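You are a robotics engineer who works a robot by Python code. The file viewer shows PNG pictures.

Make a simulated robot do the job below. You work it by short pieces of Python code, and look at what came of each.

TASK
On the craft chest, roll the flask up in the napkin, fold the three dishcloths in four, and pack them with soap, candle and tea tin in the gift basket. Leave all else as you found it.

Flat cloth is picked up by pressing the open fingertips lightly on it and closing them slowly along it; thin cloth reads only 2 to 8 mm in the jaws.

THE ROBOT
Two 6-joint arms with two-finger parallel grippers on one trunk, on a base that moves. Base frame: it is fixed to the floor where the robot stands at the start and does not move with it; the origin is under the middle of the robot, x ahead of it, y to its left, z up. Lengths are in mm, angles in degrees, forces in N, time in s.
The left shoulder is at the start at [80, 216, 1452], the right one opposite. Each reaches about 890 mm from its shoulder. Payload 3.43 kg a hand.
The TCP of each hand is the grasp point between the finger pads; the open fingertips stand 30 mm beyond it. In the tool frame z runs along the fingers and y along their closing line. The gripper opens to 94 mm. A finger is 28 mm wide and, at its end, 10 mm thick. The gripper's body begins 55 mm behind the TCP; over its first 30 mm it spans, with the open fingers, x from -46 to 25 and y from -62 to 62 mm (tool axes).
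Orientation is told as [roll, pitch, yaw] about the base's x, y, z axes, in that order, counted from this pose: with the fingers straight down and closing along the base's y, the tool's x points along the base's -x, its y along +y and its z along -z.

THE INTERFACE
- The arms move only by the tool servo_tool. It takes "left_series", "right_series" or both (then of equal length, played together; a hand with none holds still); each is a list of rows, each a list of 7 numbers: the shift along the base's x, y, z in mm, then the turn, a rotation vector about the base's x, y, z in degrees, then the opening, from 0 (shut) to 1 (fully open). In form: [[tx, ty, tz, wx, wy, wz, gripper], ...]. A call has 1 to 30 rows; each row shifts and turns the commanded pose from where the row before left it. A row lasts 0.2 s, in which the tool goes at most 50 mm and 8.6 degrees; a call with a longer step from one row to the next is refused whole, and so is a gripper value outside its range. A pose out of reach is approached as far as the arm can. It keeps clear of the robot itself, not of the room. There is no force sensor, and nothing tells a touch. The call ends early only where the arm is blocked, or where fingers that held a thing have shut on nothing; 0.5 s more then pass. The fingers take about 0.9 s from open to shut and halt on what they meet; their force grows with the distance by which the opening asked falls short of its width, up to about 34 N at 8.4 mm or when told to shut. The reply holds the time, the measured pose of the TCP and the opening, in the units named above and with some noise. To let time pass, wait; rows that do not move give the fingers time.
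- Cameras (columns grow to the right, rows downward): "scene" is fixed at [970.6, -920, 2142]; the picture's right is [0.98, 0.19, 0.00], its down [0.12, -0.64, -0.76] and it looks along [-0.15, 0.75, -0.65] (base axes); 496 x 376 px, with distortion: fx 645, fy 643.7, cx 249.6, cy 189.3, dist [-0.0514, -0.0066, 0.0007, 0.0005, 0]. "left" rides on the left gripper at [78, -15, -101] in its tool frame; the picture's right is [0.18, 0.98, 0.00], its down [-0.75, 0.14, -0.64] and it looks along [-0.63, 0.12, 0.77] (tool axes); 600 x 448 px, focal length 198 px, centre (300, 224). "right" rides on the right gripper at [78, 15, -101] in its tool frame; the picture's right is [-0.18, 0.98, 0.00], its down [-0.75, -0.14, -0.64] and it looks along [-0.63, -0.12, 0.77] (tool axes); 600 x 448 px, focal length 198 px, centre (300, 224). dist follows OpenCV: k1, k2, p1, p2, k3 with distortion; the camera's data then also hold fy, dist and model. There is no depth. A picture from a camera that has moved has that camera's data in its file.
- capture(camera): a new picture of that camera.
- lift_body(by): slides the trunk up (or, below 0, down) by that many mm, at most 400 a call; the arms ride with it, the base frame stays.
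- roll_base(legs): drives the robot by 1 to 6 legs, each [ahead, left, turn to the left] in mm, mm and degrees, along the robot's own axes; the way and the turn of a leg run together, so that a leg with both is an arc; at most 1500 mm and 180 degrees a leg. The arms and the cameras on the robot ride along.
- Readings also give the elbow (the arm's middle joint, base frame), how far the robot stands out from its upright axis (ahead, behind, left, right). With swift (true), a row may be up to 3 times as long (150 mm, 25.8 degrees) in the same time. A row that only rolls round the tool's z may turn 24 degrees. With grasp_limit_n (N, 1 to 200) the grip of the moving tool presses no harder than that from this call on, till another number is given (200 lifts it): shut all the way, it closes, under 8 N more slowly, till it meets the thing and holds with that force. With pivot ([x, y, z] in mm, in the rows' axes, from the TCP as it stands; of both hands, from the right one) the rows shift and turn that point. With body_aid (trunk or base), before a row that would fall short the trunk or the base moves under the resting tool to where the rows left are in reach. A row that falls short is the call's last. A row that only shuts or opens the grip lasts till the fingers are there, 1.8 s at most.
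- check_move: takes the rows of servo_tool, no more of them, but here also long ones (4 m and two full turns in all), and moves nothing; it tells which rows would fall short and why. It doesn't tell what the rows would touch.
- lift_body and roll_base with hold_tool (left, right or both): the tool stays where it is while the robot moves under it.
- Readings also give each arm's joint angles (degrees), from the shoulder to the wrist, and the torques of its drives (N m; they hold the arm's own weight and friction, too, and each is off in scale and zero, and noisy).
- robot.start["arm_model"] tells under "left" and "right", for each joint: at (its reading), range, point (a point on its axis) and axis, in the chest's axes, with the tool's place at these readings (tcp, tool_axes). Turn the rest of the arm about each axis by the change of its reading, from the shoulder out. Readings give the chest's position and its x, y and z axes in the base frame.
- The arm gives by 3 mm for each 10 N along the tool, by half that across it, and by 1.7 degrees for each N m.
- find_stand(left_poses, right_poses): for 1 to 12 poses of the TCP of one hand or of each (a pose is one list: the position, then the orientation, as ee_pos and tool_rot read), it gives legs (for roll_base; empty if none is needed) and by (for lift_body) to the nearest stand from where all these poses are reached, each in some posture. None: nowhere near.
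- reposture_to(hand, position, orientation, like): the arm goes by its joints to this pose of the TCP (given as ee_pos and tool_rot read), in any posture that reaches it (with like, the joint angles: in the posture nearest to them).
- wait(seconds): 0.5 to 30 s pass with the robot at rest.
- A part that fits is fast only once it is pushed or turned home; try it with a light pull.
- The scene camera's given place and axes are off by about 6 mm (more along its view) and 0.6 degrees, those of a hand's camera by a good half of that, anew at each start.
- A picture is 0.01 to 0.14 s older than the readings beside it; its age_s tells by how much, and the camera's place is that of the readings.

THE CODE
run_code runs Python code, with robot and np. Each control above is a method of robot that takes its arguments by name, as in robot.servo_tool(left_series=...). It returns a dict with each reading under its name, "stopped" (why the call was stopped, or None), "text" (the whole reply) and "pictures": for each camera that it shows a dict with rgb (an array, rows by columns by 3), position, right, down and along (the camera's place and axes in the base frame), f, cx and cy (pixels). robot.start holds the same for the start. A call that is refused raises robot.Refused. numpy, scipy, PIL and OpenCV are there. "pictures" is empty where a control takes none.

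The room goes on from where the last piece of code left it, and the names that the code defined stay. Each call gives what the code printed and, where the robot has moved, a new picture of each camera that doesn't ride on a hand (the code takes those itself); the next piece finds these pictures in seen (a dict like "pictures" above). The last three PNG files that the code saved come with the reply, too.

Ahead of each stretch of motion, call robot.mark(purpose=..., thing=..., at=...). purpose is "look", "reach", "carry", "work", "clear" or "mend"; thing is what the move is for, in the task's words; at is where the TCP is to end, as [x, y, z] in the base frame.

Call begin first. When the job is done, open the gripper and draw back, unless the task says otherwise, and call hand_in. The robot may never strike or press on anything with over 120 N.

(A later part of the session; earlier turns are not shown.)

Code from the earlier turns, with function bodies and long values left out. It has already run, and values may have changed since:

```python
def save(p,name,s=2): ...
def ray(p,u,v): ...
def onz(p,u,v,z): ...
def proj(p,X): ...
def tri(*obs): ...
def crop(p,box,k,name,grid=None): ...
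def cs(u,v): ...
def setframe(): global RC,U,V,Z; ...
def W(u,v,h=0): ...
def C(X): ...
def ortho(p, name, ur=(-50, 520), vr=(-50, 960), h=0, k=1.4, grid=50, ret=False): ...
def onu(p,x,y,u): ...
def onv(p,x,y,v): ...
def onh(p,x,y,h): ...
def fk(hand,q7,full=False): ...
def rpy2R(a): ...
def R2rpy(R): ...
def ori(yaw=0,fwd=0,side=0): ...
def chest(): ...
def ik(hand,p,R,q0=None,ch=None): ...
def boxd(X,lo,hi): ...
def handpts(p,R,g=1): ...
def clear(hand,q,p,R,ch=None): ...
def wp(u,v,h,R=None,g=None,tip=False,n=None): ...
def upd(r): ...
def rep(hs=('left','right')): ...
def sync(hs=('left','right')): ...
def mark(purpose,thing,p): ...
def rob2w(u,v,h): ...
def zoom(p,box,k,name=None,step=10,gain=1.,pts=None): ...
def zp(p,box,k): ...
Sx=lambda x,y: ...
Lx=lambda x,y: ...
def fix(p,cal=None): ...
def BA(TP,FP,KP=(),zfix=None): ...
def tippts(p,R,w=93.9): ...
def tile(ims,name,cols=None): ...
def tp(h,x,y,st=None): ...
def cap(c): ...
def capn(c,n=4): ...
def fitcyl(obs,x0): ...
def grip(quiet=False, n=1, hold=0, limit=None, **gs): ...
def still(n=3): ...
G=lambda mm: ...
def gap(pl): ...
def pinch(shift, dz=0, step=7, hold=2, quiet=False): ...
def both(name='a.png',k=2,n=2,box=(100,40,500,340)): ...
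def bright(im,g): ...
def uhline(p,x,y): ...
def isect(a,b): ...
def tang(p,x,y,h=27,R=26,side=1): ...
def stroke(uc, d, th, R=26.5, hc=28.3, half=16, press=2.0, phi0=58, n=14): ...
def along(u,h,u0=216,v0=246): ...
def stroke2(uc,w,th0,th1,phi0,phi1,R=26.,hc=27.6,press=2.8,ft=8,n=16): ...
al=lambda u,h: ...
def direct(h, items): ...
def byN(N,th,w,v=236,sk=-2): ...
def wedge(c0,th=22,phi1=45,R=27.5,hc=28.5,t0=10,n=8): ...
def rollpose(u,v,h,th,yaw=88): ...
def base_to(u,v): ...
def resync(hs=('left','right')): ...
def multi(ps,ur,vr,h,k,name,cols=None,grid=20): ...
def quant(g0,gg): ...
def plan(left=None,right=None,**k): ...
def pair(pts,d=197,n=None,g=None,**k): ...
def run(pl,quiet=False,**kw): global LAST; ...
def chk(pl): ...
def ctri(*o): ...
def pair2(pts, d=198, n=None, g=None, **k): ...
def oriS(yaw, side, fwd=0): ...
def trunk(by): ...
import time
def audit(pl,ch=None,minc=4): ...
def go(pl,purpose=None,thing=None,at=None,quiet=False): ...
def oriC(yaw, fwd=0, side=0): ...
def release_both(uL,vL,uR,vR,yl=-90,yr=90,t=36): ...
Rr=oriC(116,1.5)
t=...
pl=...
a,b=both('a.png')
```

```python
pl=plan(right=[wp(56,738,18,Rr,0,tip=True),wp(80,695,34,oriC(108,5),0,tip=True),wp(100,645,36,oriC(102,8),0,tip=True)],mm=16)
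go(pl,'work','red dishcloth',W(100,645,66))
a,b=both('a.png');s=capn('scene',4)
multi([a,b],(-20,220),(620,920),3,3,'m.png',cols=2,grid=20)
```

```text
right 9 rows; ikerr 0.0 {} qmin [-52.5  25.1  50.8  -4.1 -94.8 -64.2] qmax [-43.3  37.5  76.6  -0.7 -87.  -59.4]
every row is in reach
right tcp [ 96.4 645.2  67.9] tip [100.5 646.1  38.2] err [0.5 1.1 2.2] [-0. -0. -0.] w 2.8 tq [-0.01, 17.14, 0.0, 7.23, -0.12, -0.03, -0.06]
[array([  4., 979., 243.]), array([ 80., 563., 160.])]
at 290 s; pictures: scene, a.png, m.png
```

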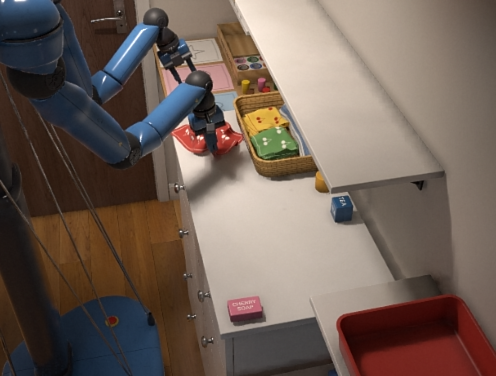

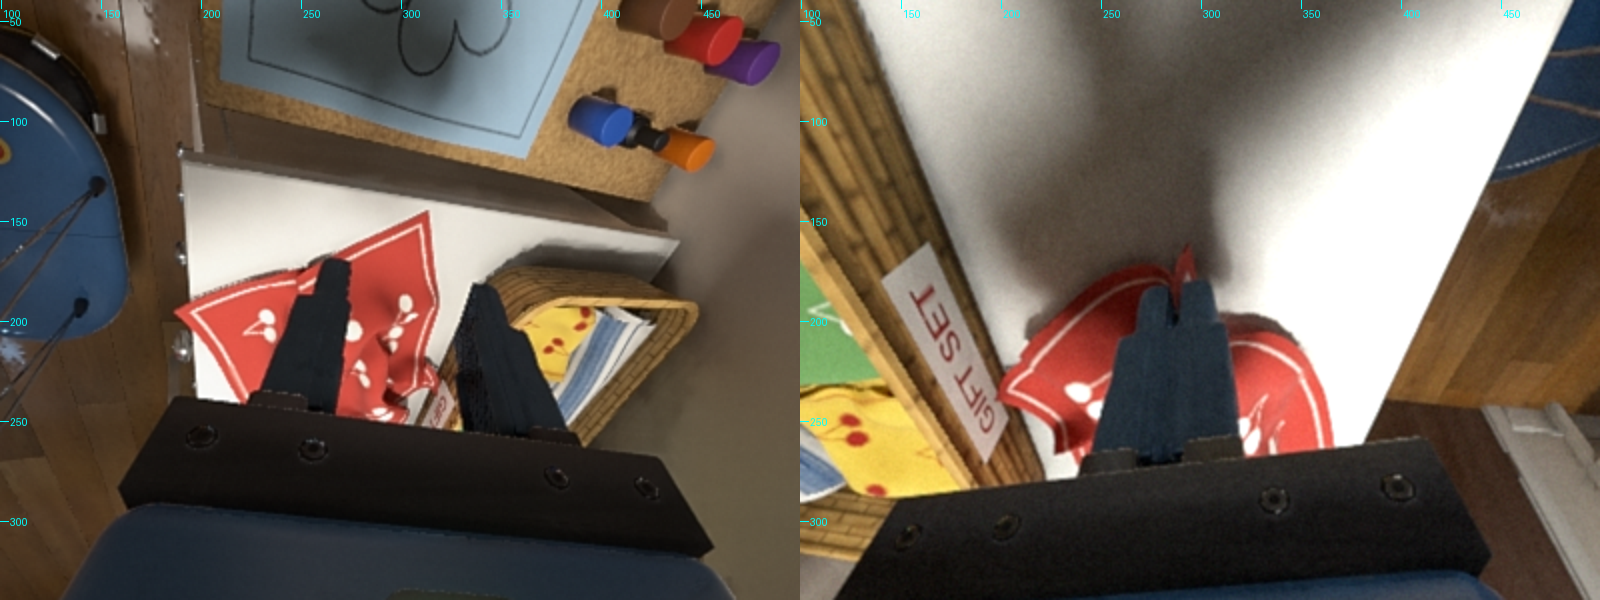

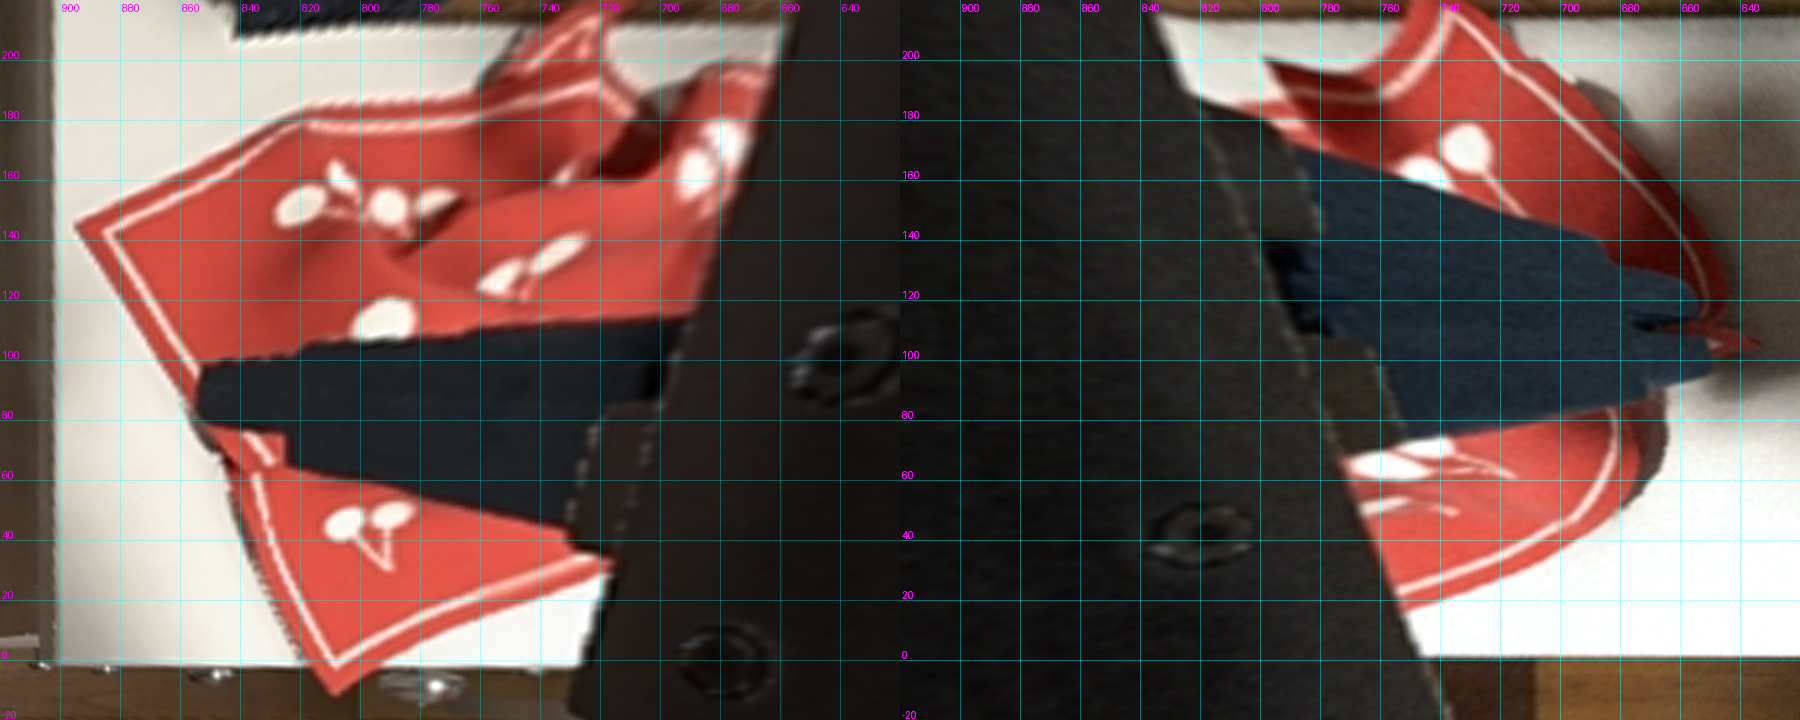

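```python
pl=plan(right=[wp(135,618,34,oriC(110,7),0,tip=True),wp(160,575,32,oriC(116,6),0,tip=True),wp(172,535,30,oriC(118,5),0,tip=True)],
        left=[wp(70,840,120,oriC(-75,18),G(44),tip=True),wp(65,790,95,oriC(-65,12),G(44),tip=True)],mm=15)
go(pl,'work','red dishcloth',W(172,535,60))
a,b=both('a.png');s=capn('scene',4)
multi([a,s],(-40,240),(520,860),3,2.8,'m.png',cols=2,grid=20)
```

```text
left 11 rows; ikerr 0.0 {} qmin [   8.3   -0.6  122.    -3.7 -109.9 -109.7] qmax [  30.6    2.7  125.6   10.8 -106.3  -74.8]
right 11 rows; ikerr 0.0 {} qmin [-42.5  25.5  72.8  -3.8 -95.3 -90.8] qmax [-27.3  27.2  75.9   0.1 -93.5 -61.4]
gap 166
every row is in reach
left tcp [ 58.  789.1 124. ] tip [ 63.5 791.8  94.6] err [-1.3  1.8 -0.3] [ 0.1  0.3 -0. ] w 44.3 tq [0.51, 7.62, -0.48, 7.08, 0.12, 0.31, -0.03]
right tcp [169.9 534.6  61.3] tip [172.2 535.9  31.4] err [0.2 0.8 1.4] [0.1 0.  0.1] w 2.8 tq [-0.66, 18.31, -0.16, 6.72, -0.24, -0.01, -0.07]
[array([ -8., 845., 221.]), array([-135., -894., 1194.])]
at 293 s; pictures: scene, a.png, m.png
```

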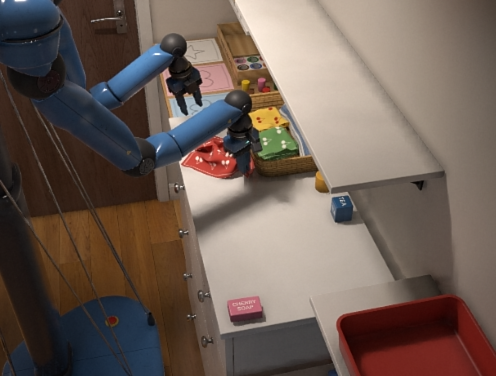

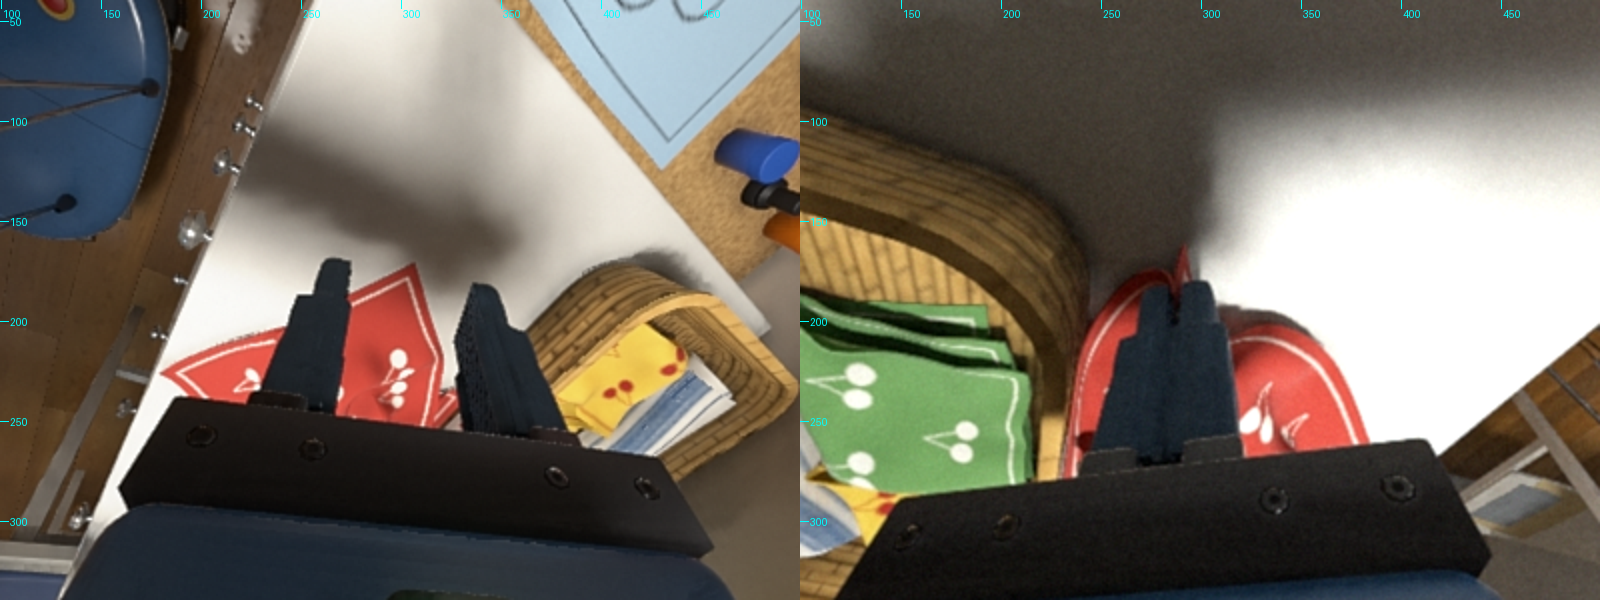

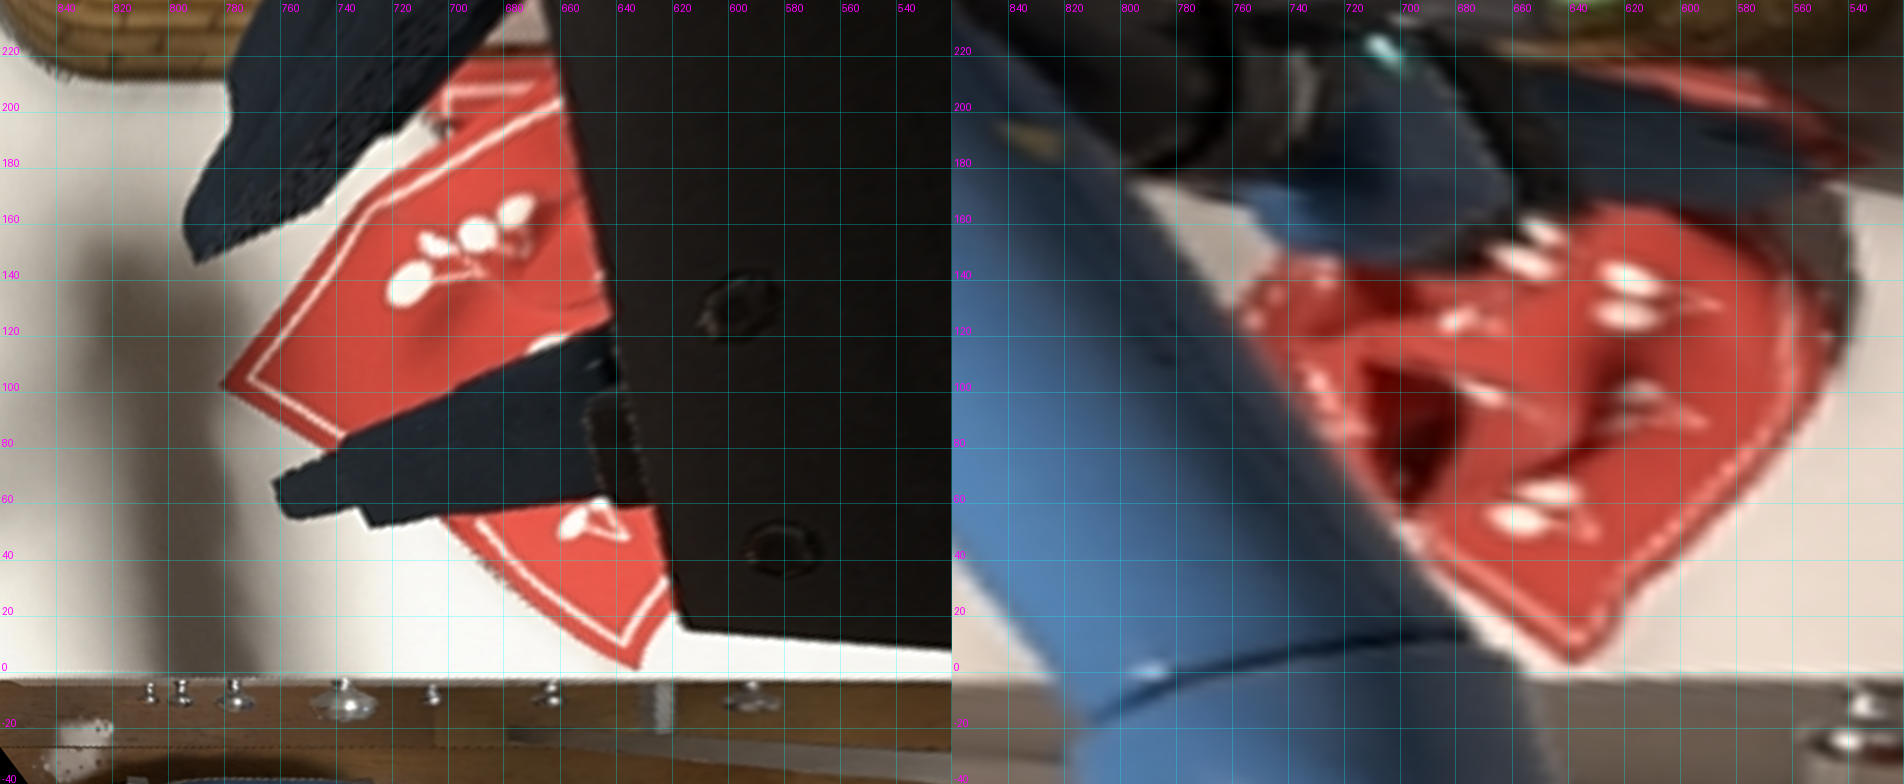

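```python
pl=plan(right=[wp(186,508,30,oriC(120,5),0,tip=True),wp(202,476,30,oriC(122,5),0,tip=True)],
        left=[wp(55,690,85,oriC(-52,8),G(44),tip=True),wp(46,592,62,oriC(-43,4),G(44),tip=True)],mm=22)
go(pl,'reach','red dishcloth',W(46,590,32))
a,b=both('a.png');s=capn('scene',4)
multi([a,b],(-20,200),(460,720),3,3.4,'m.png',cols=2,grid=10)
```

```text
left 11 rows; ikerr 0.0 {} qmin [ -23.1   -0.7  111.6   -6.4 -114.8  -71.9] qmax [   6.5    3.7  122.2   -4.1 -110.5  -21.5]
right 11 rows; ikerr 0.0 {'shelf': 61} qmin [ -27.    25.9   73.2    0.1  -95.3 -102.2] qmax [-19.8  26.7  74.4   1.1 -95.  -91.3]
gap 90
every row is in reach
left tcp [ 42.6 592.3  91.1] tip [ 44.1 593.8  61.2] err [-2.   1.8 -0.8] [-0.1 -0.1  0.1] w 44.3 tq [-0.08, 8.89, -0.47, 6.78, -0.06, 0.13, 0.06]
right tcp [200.1 475.1  61.3] tip [202.4 476.4  31.4] err [0.3 0.4 1.4] [-0.1 -0.1 -0. ] w 2.8 tq [-0.55, 17.57, 0.21, 7.19, -0.15, 0.1, 0.0]
[array([-30., 629., 192.]), array([218., 395., 156.])]
at 295 s; pictures: scene, a.png, m.png
```

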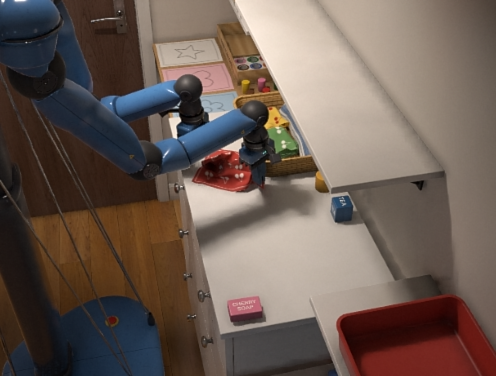

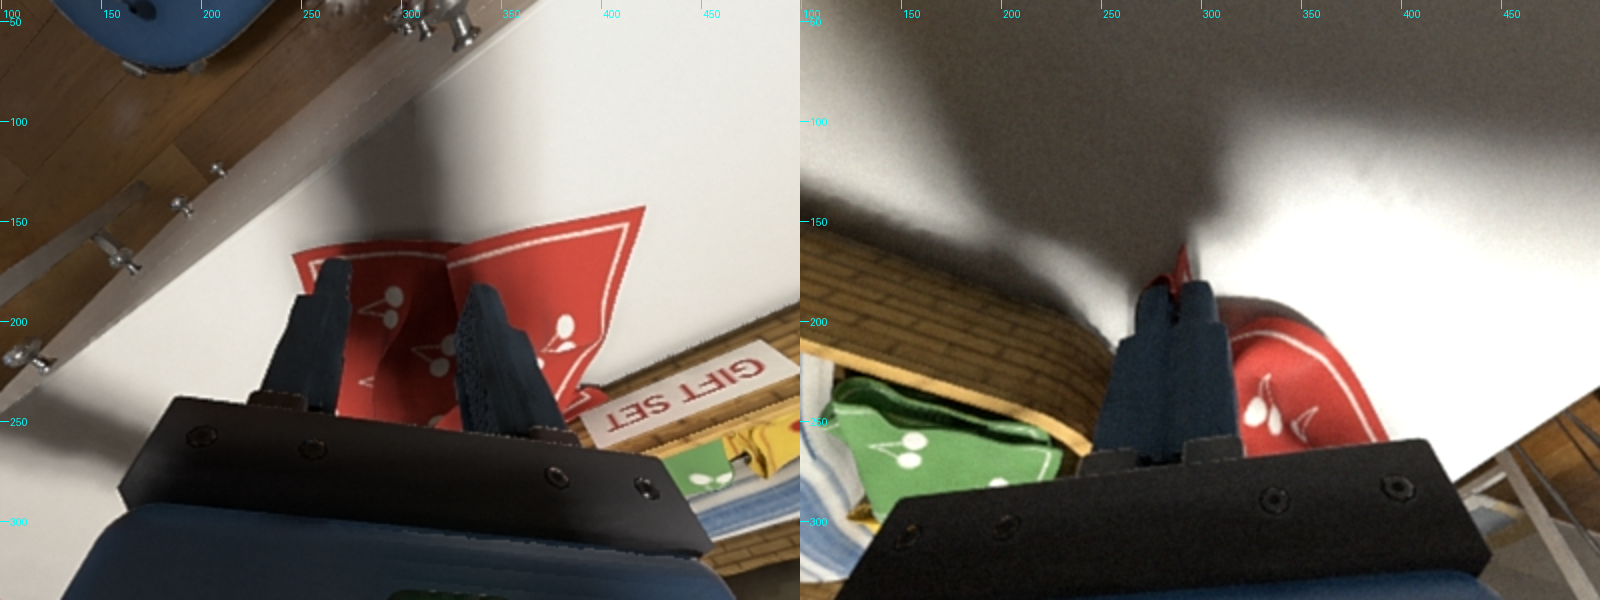

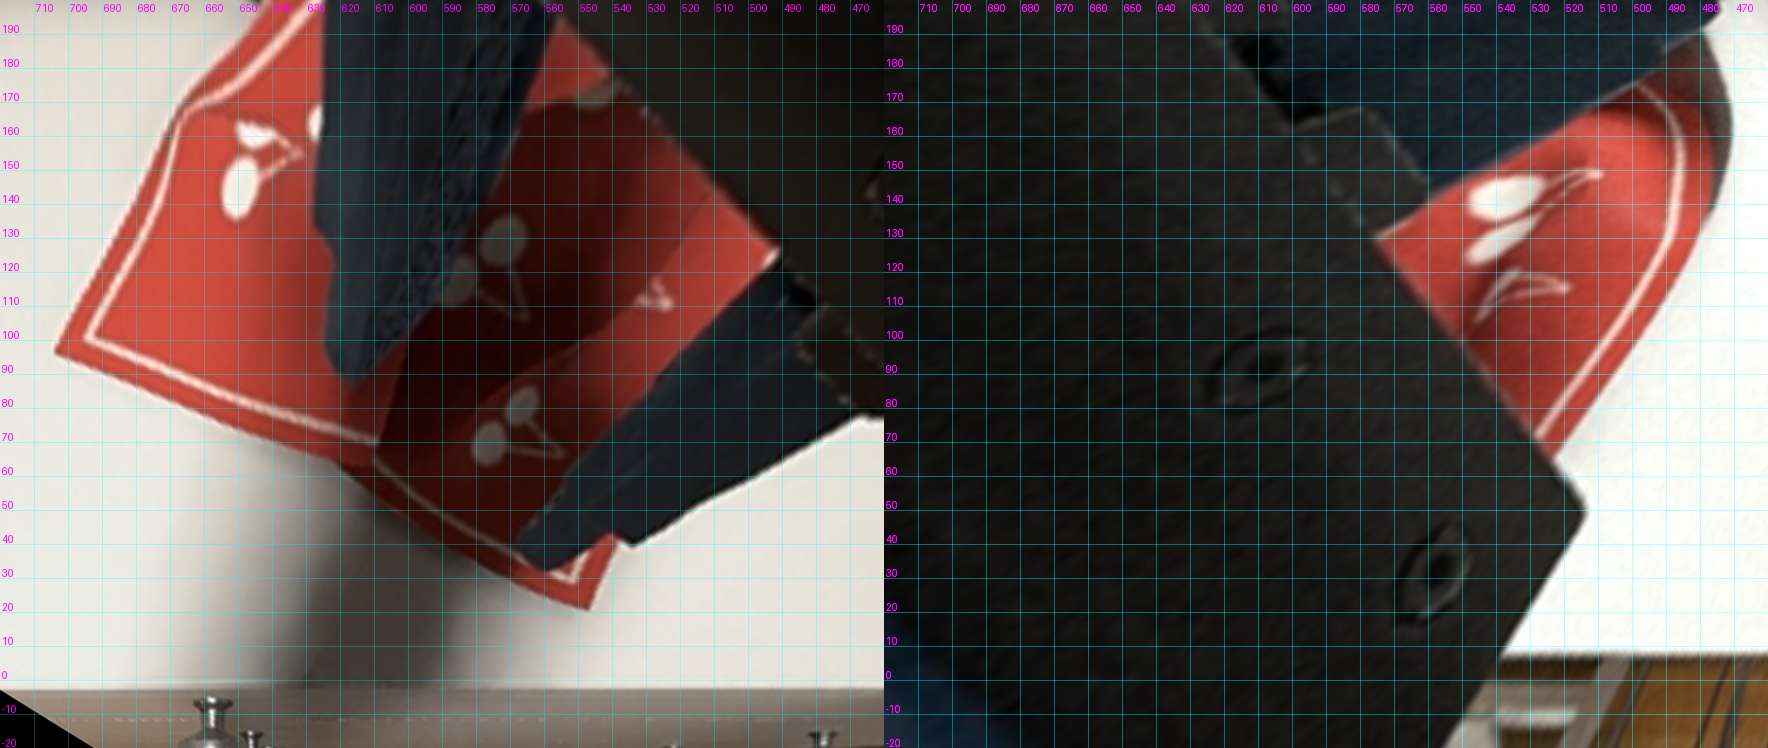

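```python
Rl=oriC(-23.5,1.5)
pl=plan(left=[wp(46,565,36,oriC(-28,2.5),G(44),tip=True),wp(45.8,554.5,16,Rl,G(44),tip=True)],mm=14)
go(pl,'reach','red dishcloth',W(44,556,31))
a=capn('left',3)
multi([a],(0,110),(500,620),2.5,8,'m.png',grid=10)
```

```text
left 6 rows; ikerr 0.0 {} qmin [ -26.8    4.   101.3   -3.9 -113.4  -18.4] qmax [ -23.7    5.2  110.5   -1.6 -106.6    3. ]
every row is in reach
left tcp [ 43.7 555.6  45.3] tip [ 44.1 556.3  15.3] err [-1.8  1.8 -0.7] [ 0.  -0.2  0.3] w 44.3 tq [-0.06, 8.6, -0.48, 7.51, 0.14, 0.15, -0.03]
[array([-36., 570., 147.])]
at 297 s; pictures: scene, m.png
```

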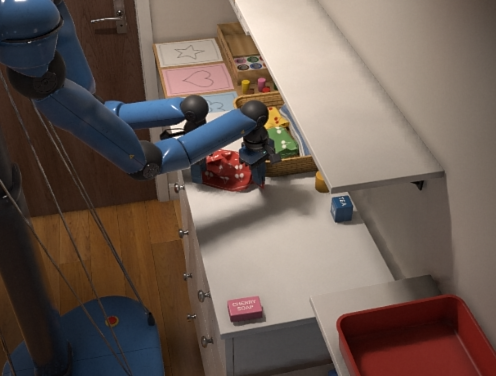

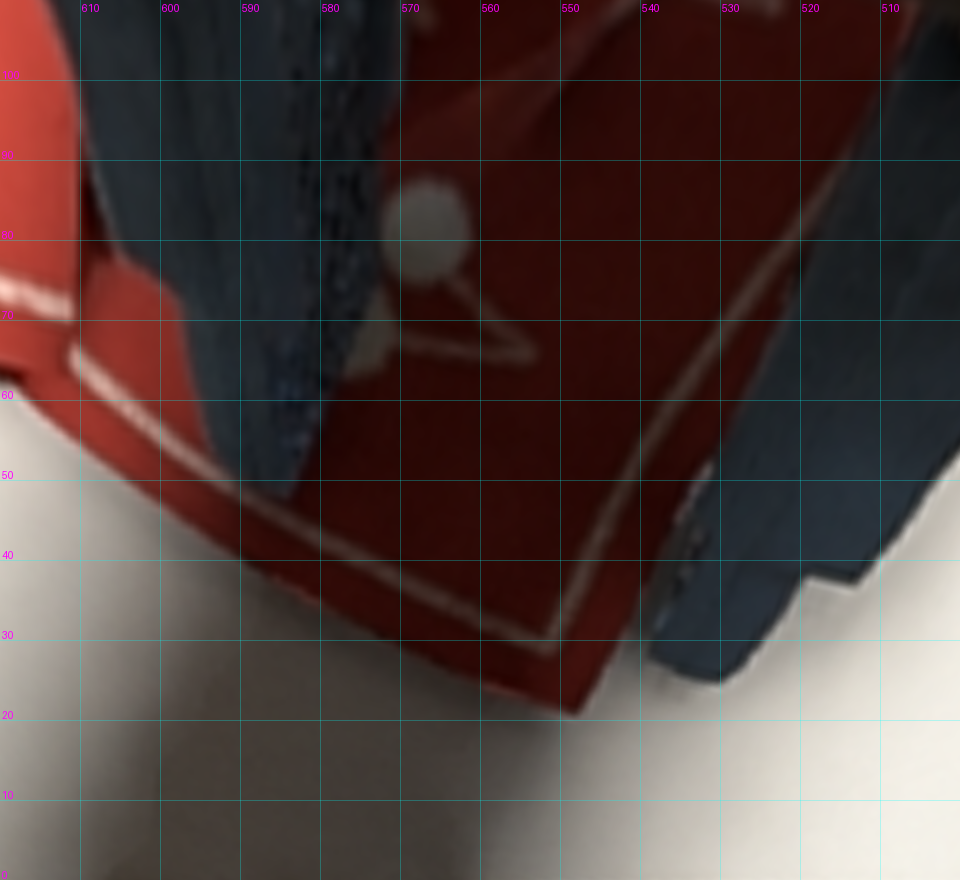

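```python
pl=direct('left',[(W(45.8,554.2,7),Rl,G(44)),(W(45.8,554.2,2),Rl,G(44)),(W(45.8,554.2,-.5),Rl,G(44))])
assert chk(pl);run(pl)
pinch(dict(left=-2*(.4*U+.92*V)),dz=.4,step=6)
a,b=both('a.png')
```

```text
every row is in reach
left tcp [ 44.  555.5  31.5] tip [ 44.5 556.2   1.5] err [-1.5  2.1  2. ] [-0.  -0.3  0.3] w 44.3 tq [0.13, 7.12, -0.5, 5.14, 0.31, 0.21, 0.0]
left tcp [ 43.1 553.6  32. ] tip [ 43.4 554.2   2. ] err [-1.6  2.   2.1] [-0.2  0.1 -0. ] w 7.1 tq [-0.12, 6.69, -0.48, 5.46, 0.27, 0.08, 0.04]
at 302 s; pictures: scene, a.png
```

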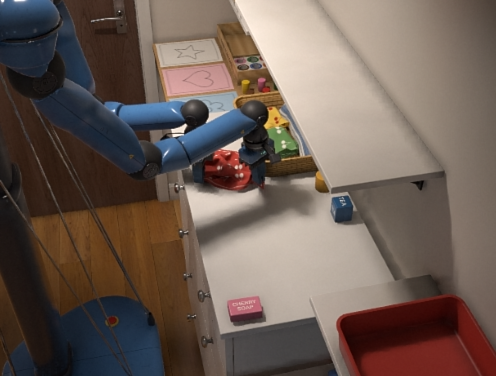

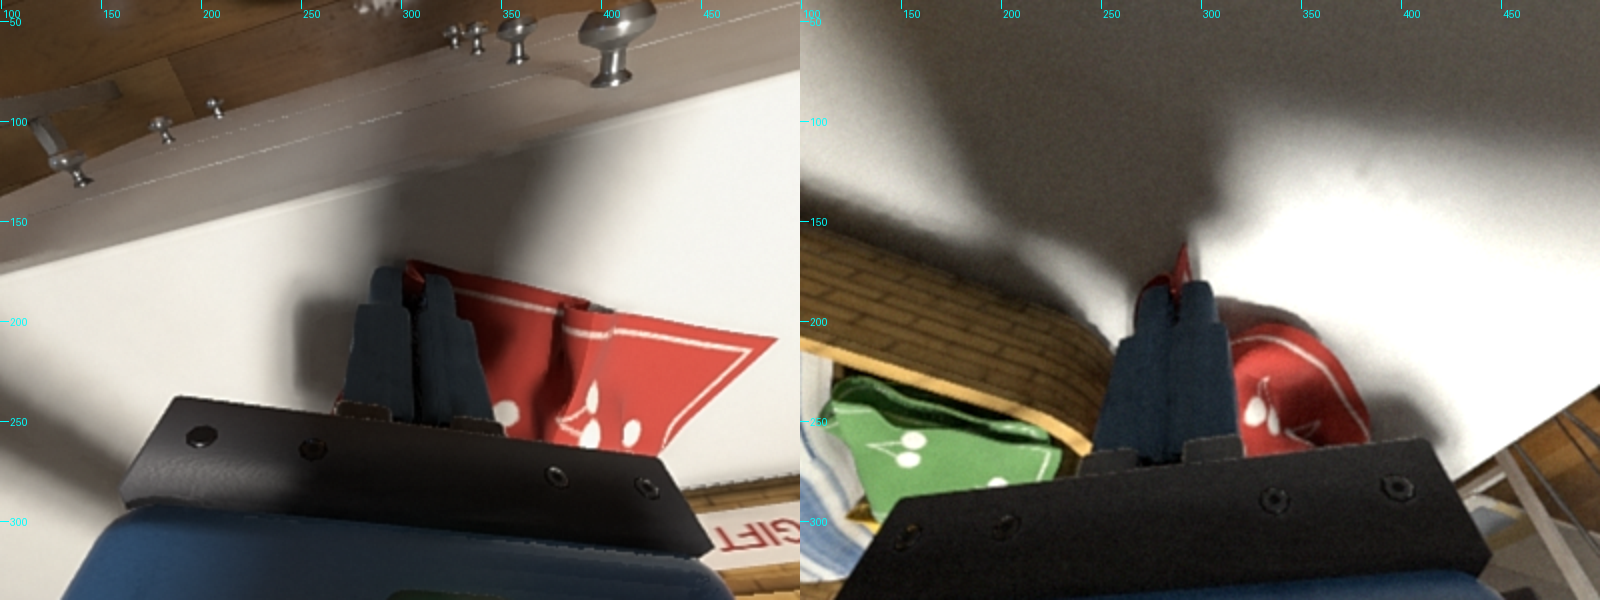

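```python
pl=plan(left=[wp(58,540,40,oriC(-40,14),0,tip=True),wp(85,495,135,oriC(-72,36),0,tip=True),wp(100,453,238,ori(-90,45),0,tip=True)],
        right=[wp(178,410,65,oriC(116,20),0,tip=True),wp(128,305,145,oriC(99,36),0,tip=True),wp(100,247,238,ori(90,45),0,tip=True)],mm=20)
tp={h:np.array([C(p+30*R[:,2]) for p,R in zip(d['p'],d['R'])]) for h,d in pl.items()}
print(np.linalg.norm(tp['left']-tp['right'],axis=1).round())
print(audit(pl),chk(pl))
```

```text
[177. 176. 177. 178. 179. 180. 182. 184. 187. 190. 192. 195. 198. 200. 203. 204. 206. 206.]
left 18 rows; ikerr 0.0 {} qmin [ -49.     5.2   99.1  -33.5 -107.3  -57.2] qmax [-28.1  11.3 123.8  -3.1 -99.9   2. ]
right 18 rows; ikerr 0.0 {'shelf': 62} qmin [ -18.9   -6.3   76.9    1.4  -94.9 -103.3] qmax [ 10.7  24.6 144.3   7.7 -88.3 -97.1]
gap 48
every row is in reach
True True
at 302 s; pictures: scene
```

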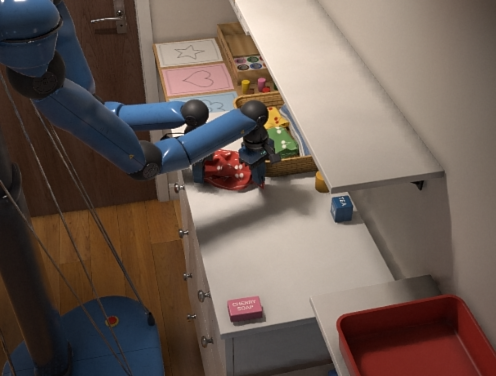

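```python
go(pl,'work','red dishcloth',W(80,247,260))
a,b=both('a.png');s=capn('scene',4);zoom(s,(150,90,330,270),6,'s.png')
```

```text
left 18 rows; ikerr 0.0 {} qmin [ -49.     5.2   99.1  -33.5 -107.3  -57.2] qmax [-28.1  11.3 123.8  -3.1 -99.9   2. ]
right 18 rows; ikerr 0.0 {'shelf': 62} qmin [ -18.9   -6.3   76.9    1.4  -94.9 -103.3] qmax [ 10.7  24.6 144.3   7.7 -88.3 -97.1]
gap 48
every row is in reach
left tcp [ 76.7 454.1 258.8] tip [ 97.8 454.2 237.5] err [-2.1  1.1 -0.4] [-0.1  0.2  0.3] w 2.8 tq [0.22, 9.82, -0.53, 6.57, -0.43, 0.87, 0.04]
right tcp [ 78.9 247.9 260.9] tip [100.1 247.8 239.7] err [0.1 0.9 1.7] [-0.2 -0.   0.1] w 2.8 tq [-0.19, 7.4, -0.17, 6.58, -0.19, 0.72, -0.01]
at 307 s; pictures: scene, a.png, s.png
```

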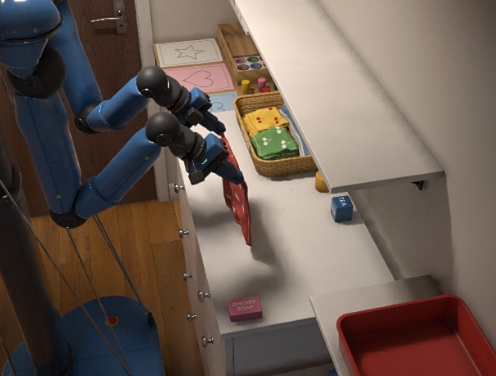

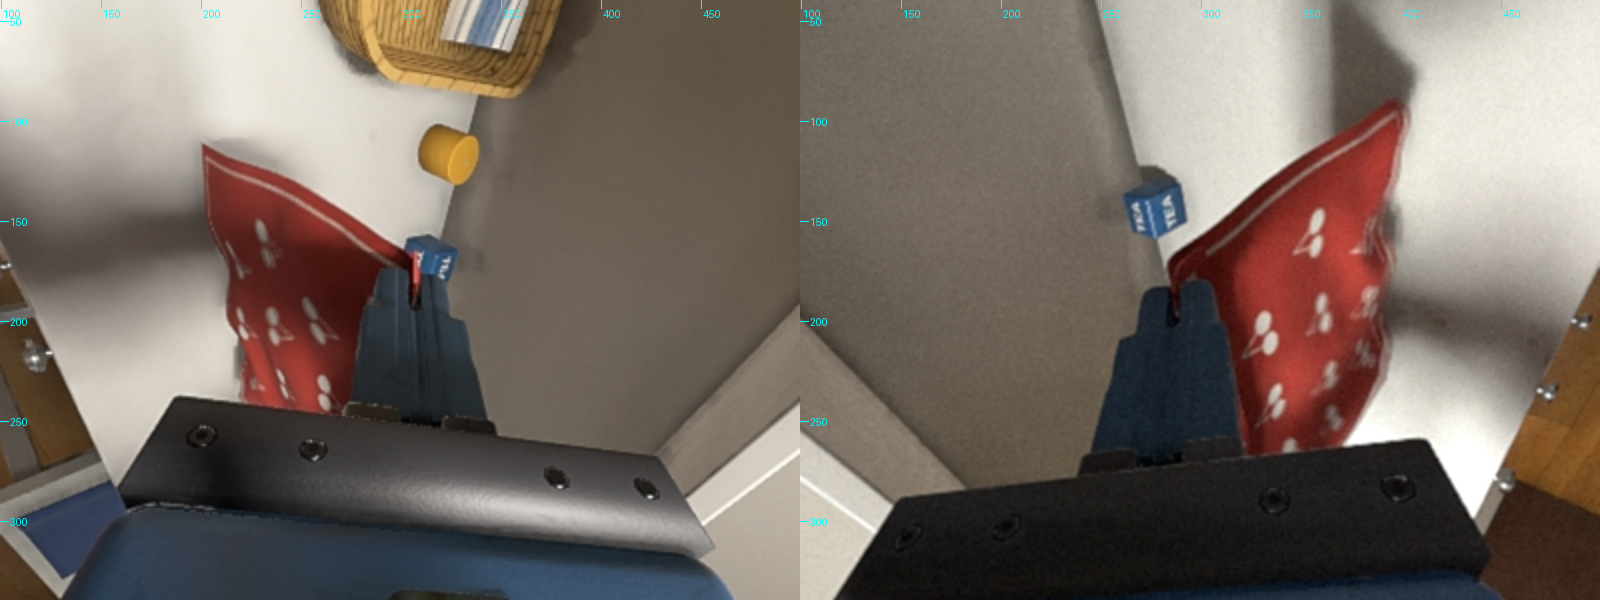

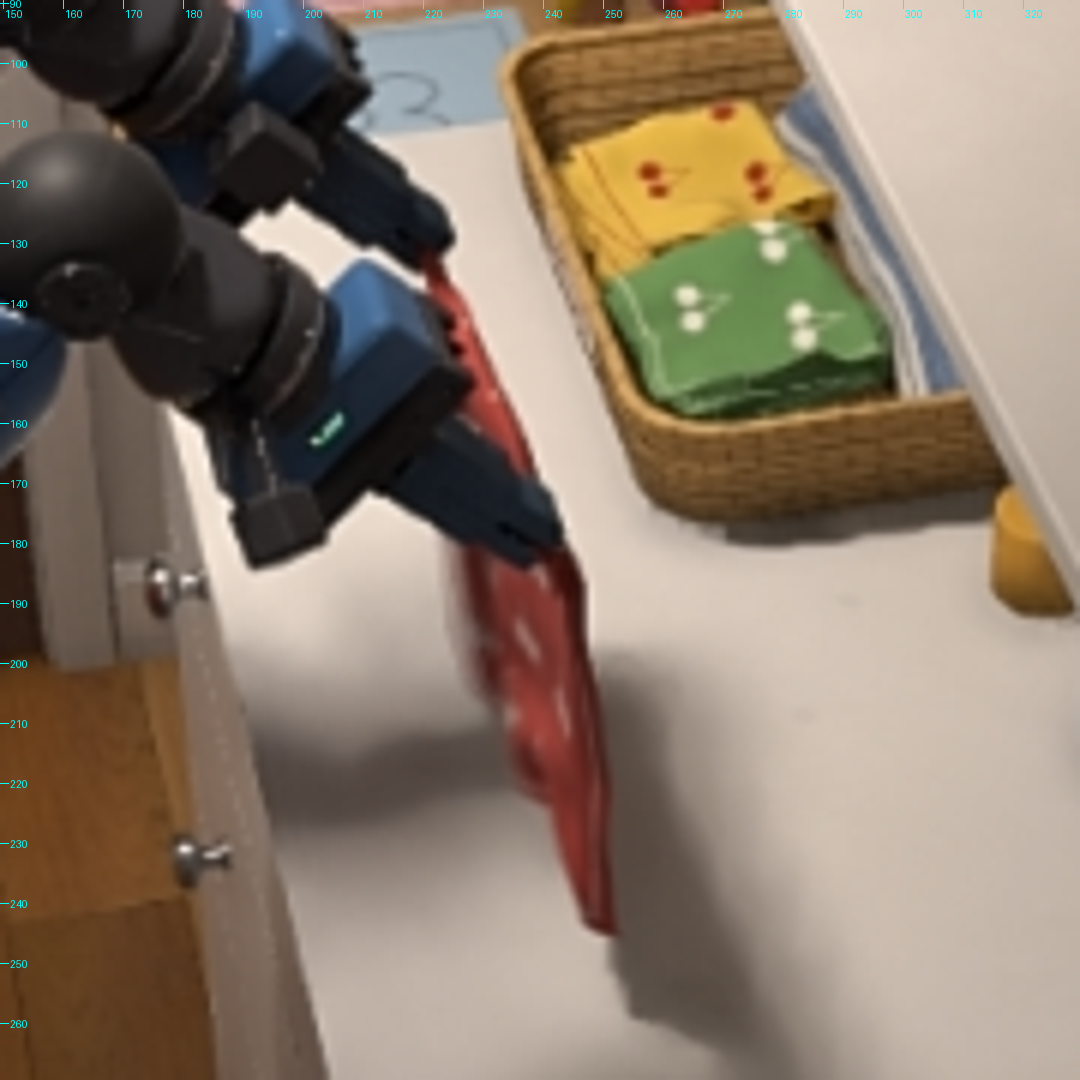

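```python
time.sleep(2)
a,b=both('a.png');s=capn('scene',4);zoom(s,(150,90,330,270),6,'s.png')
tile([zoom(a,(180,90,340,250),5),zoom(b,(260,70,420,230),5,gain=1.5)],'b.png')
```

```text
at 309 s; pictures: a.png, s.png, b.png
```

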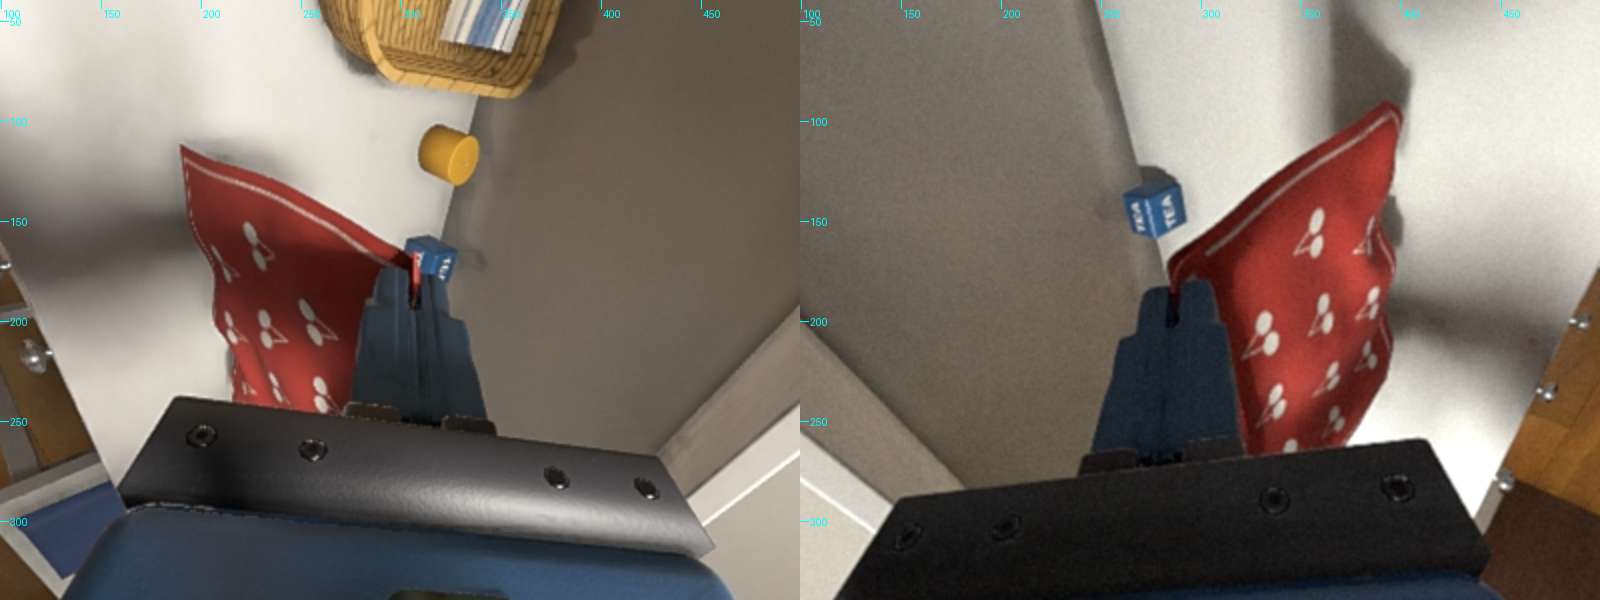

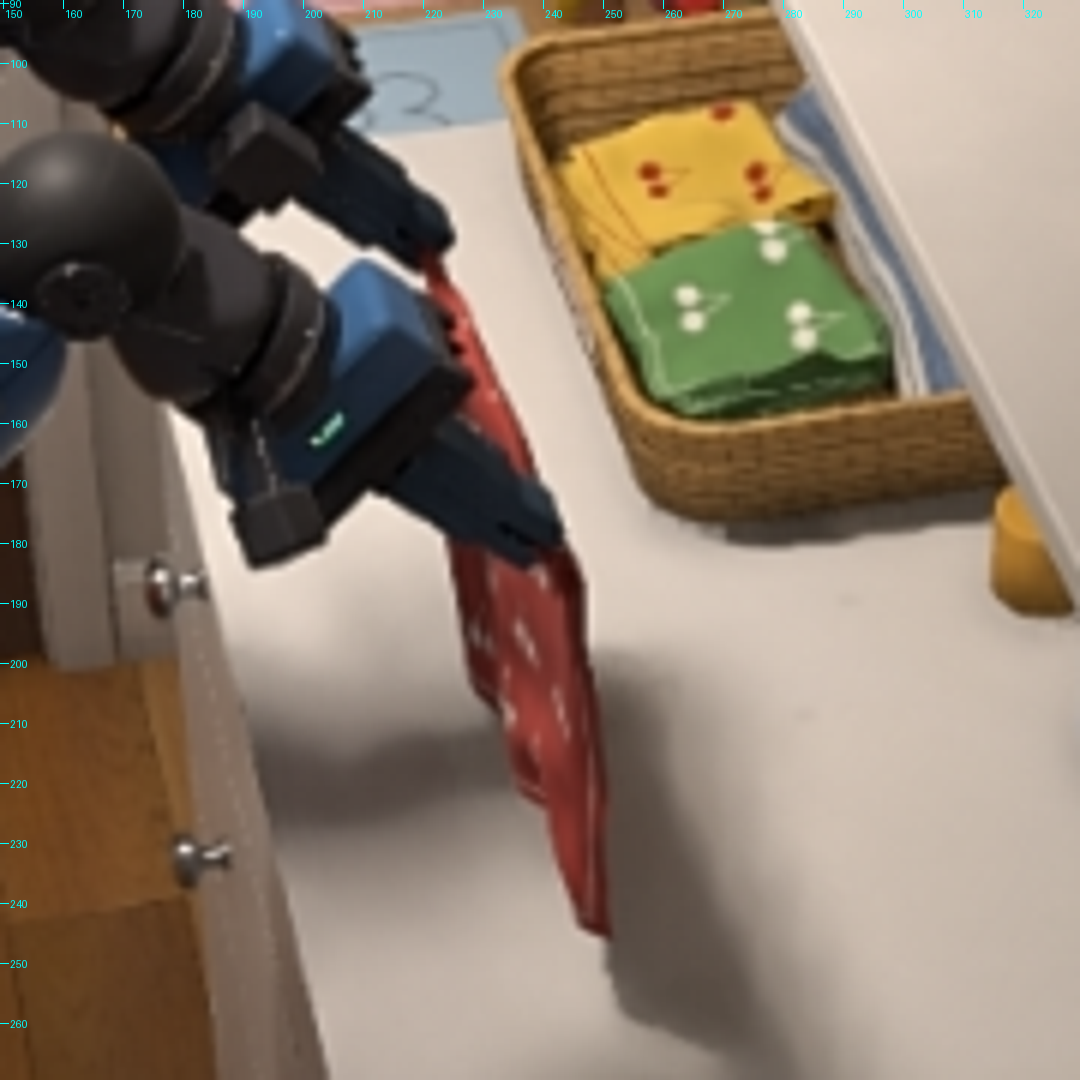

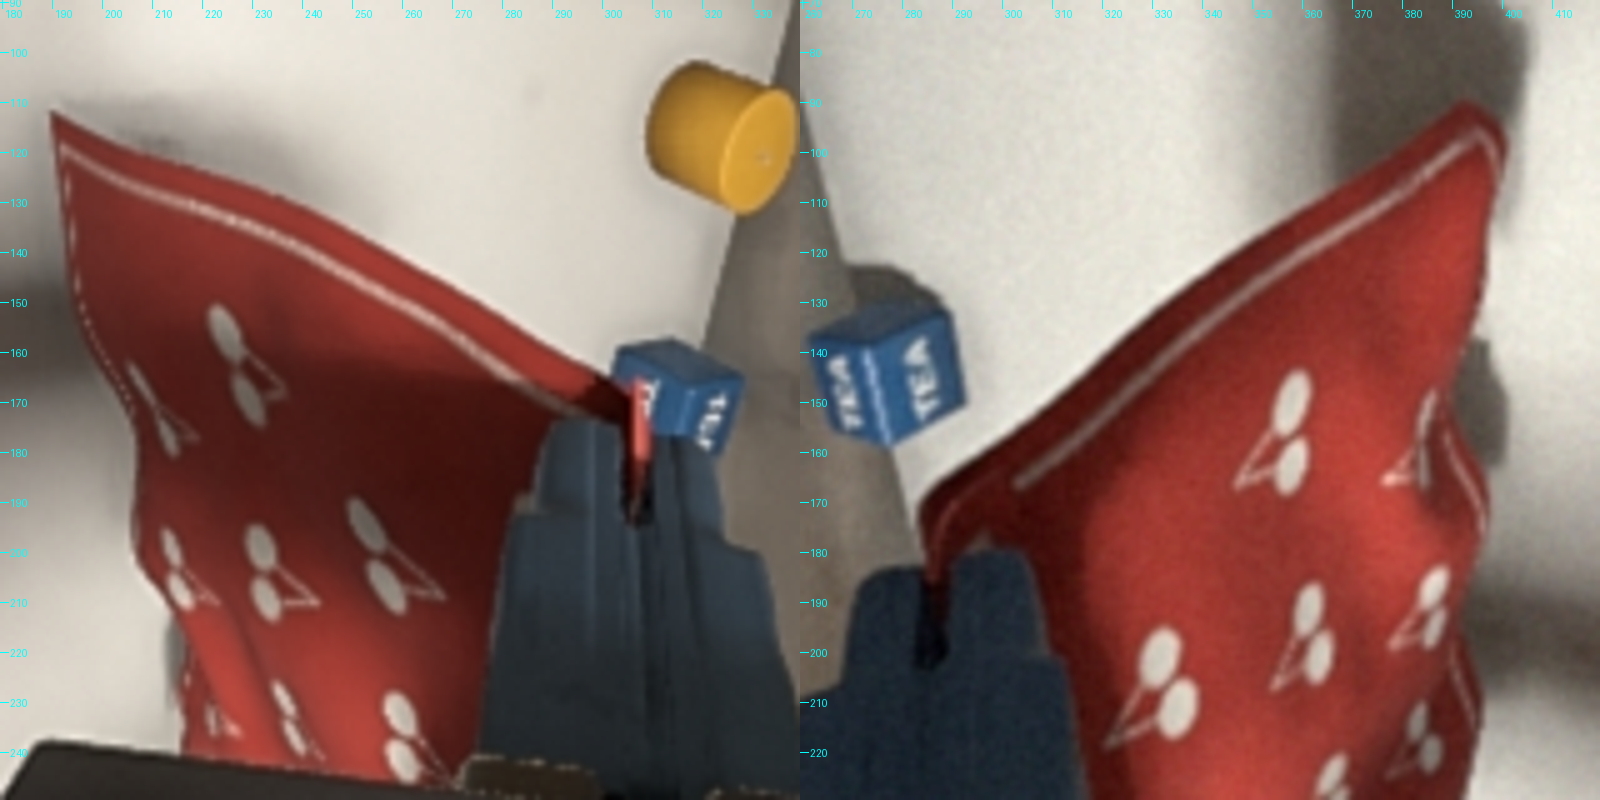

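```python
pl=pair2([(138,350,220,42,2,1),(184,350,178,37,2,1),(275,350,90,25,2,1)],d=207,g=0,mm=16)
go(pl,'work','red dishcloth',W(262,247,117))
a,b=both('a.png');s=capn('scene',4)
multi([s,a,b],(90,320),(190,520),2,2,'m.png',cols=2)
```

```text
left 16 rows; ikerr 0.0 {'shelf': 29} qmin [-47.9  11.9  69.2 -31.9 -99.7 -60.9] qmax [-29.3  33.4 122.8 -12.2 -80.7 -57.5]
right 16 rows; ikerr 0.0 {'shelf': 31} qmin [  5.3  -4.3  88.4   2.3 -94.8 -96.9] qmax [ 10.3  21.5 143.    7.3 -85.  -95.1]
gap 110
every row is in reach
left tcp [262.2 455.  117.7] tip [274.7 455.   90.5] err [-2.2  1.5 -0.5] [-0.1  0.2 -0.1] w 2.8 tq [-0.01, 17.36, -0.5, 8.02, -0.21, 0.44, 0.02]
right tcp [262.5 247.7 118.6] tip [275.3 247.7  91.5] err [0.2 1.2 1.4] [ 0.  -0.2  0.1] w 2.8 tq [-0.03, 16.69, -0.26, 7.62, -0.13, 0.55, -0.11]
[array([-135., -894., 1194.]), array([205., 534., 204.]), array([204., 170., 198.])]
at 313 s; pictures: scene, a.png, m.png
```

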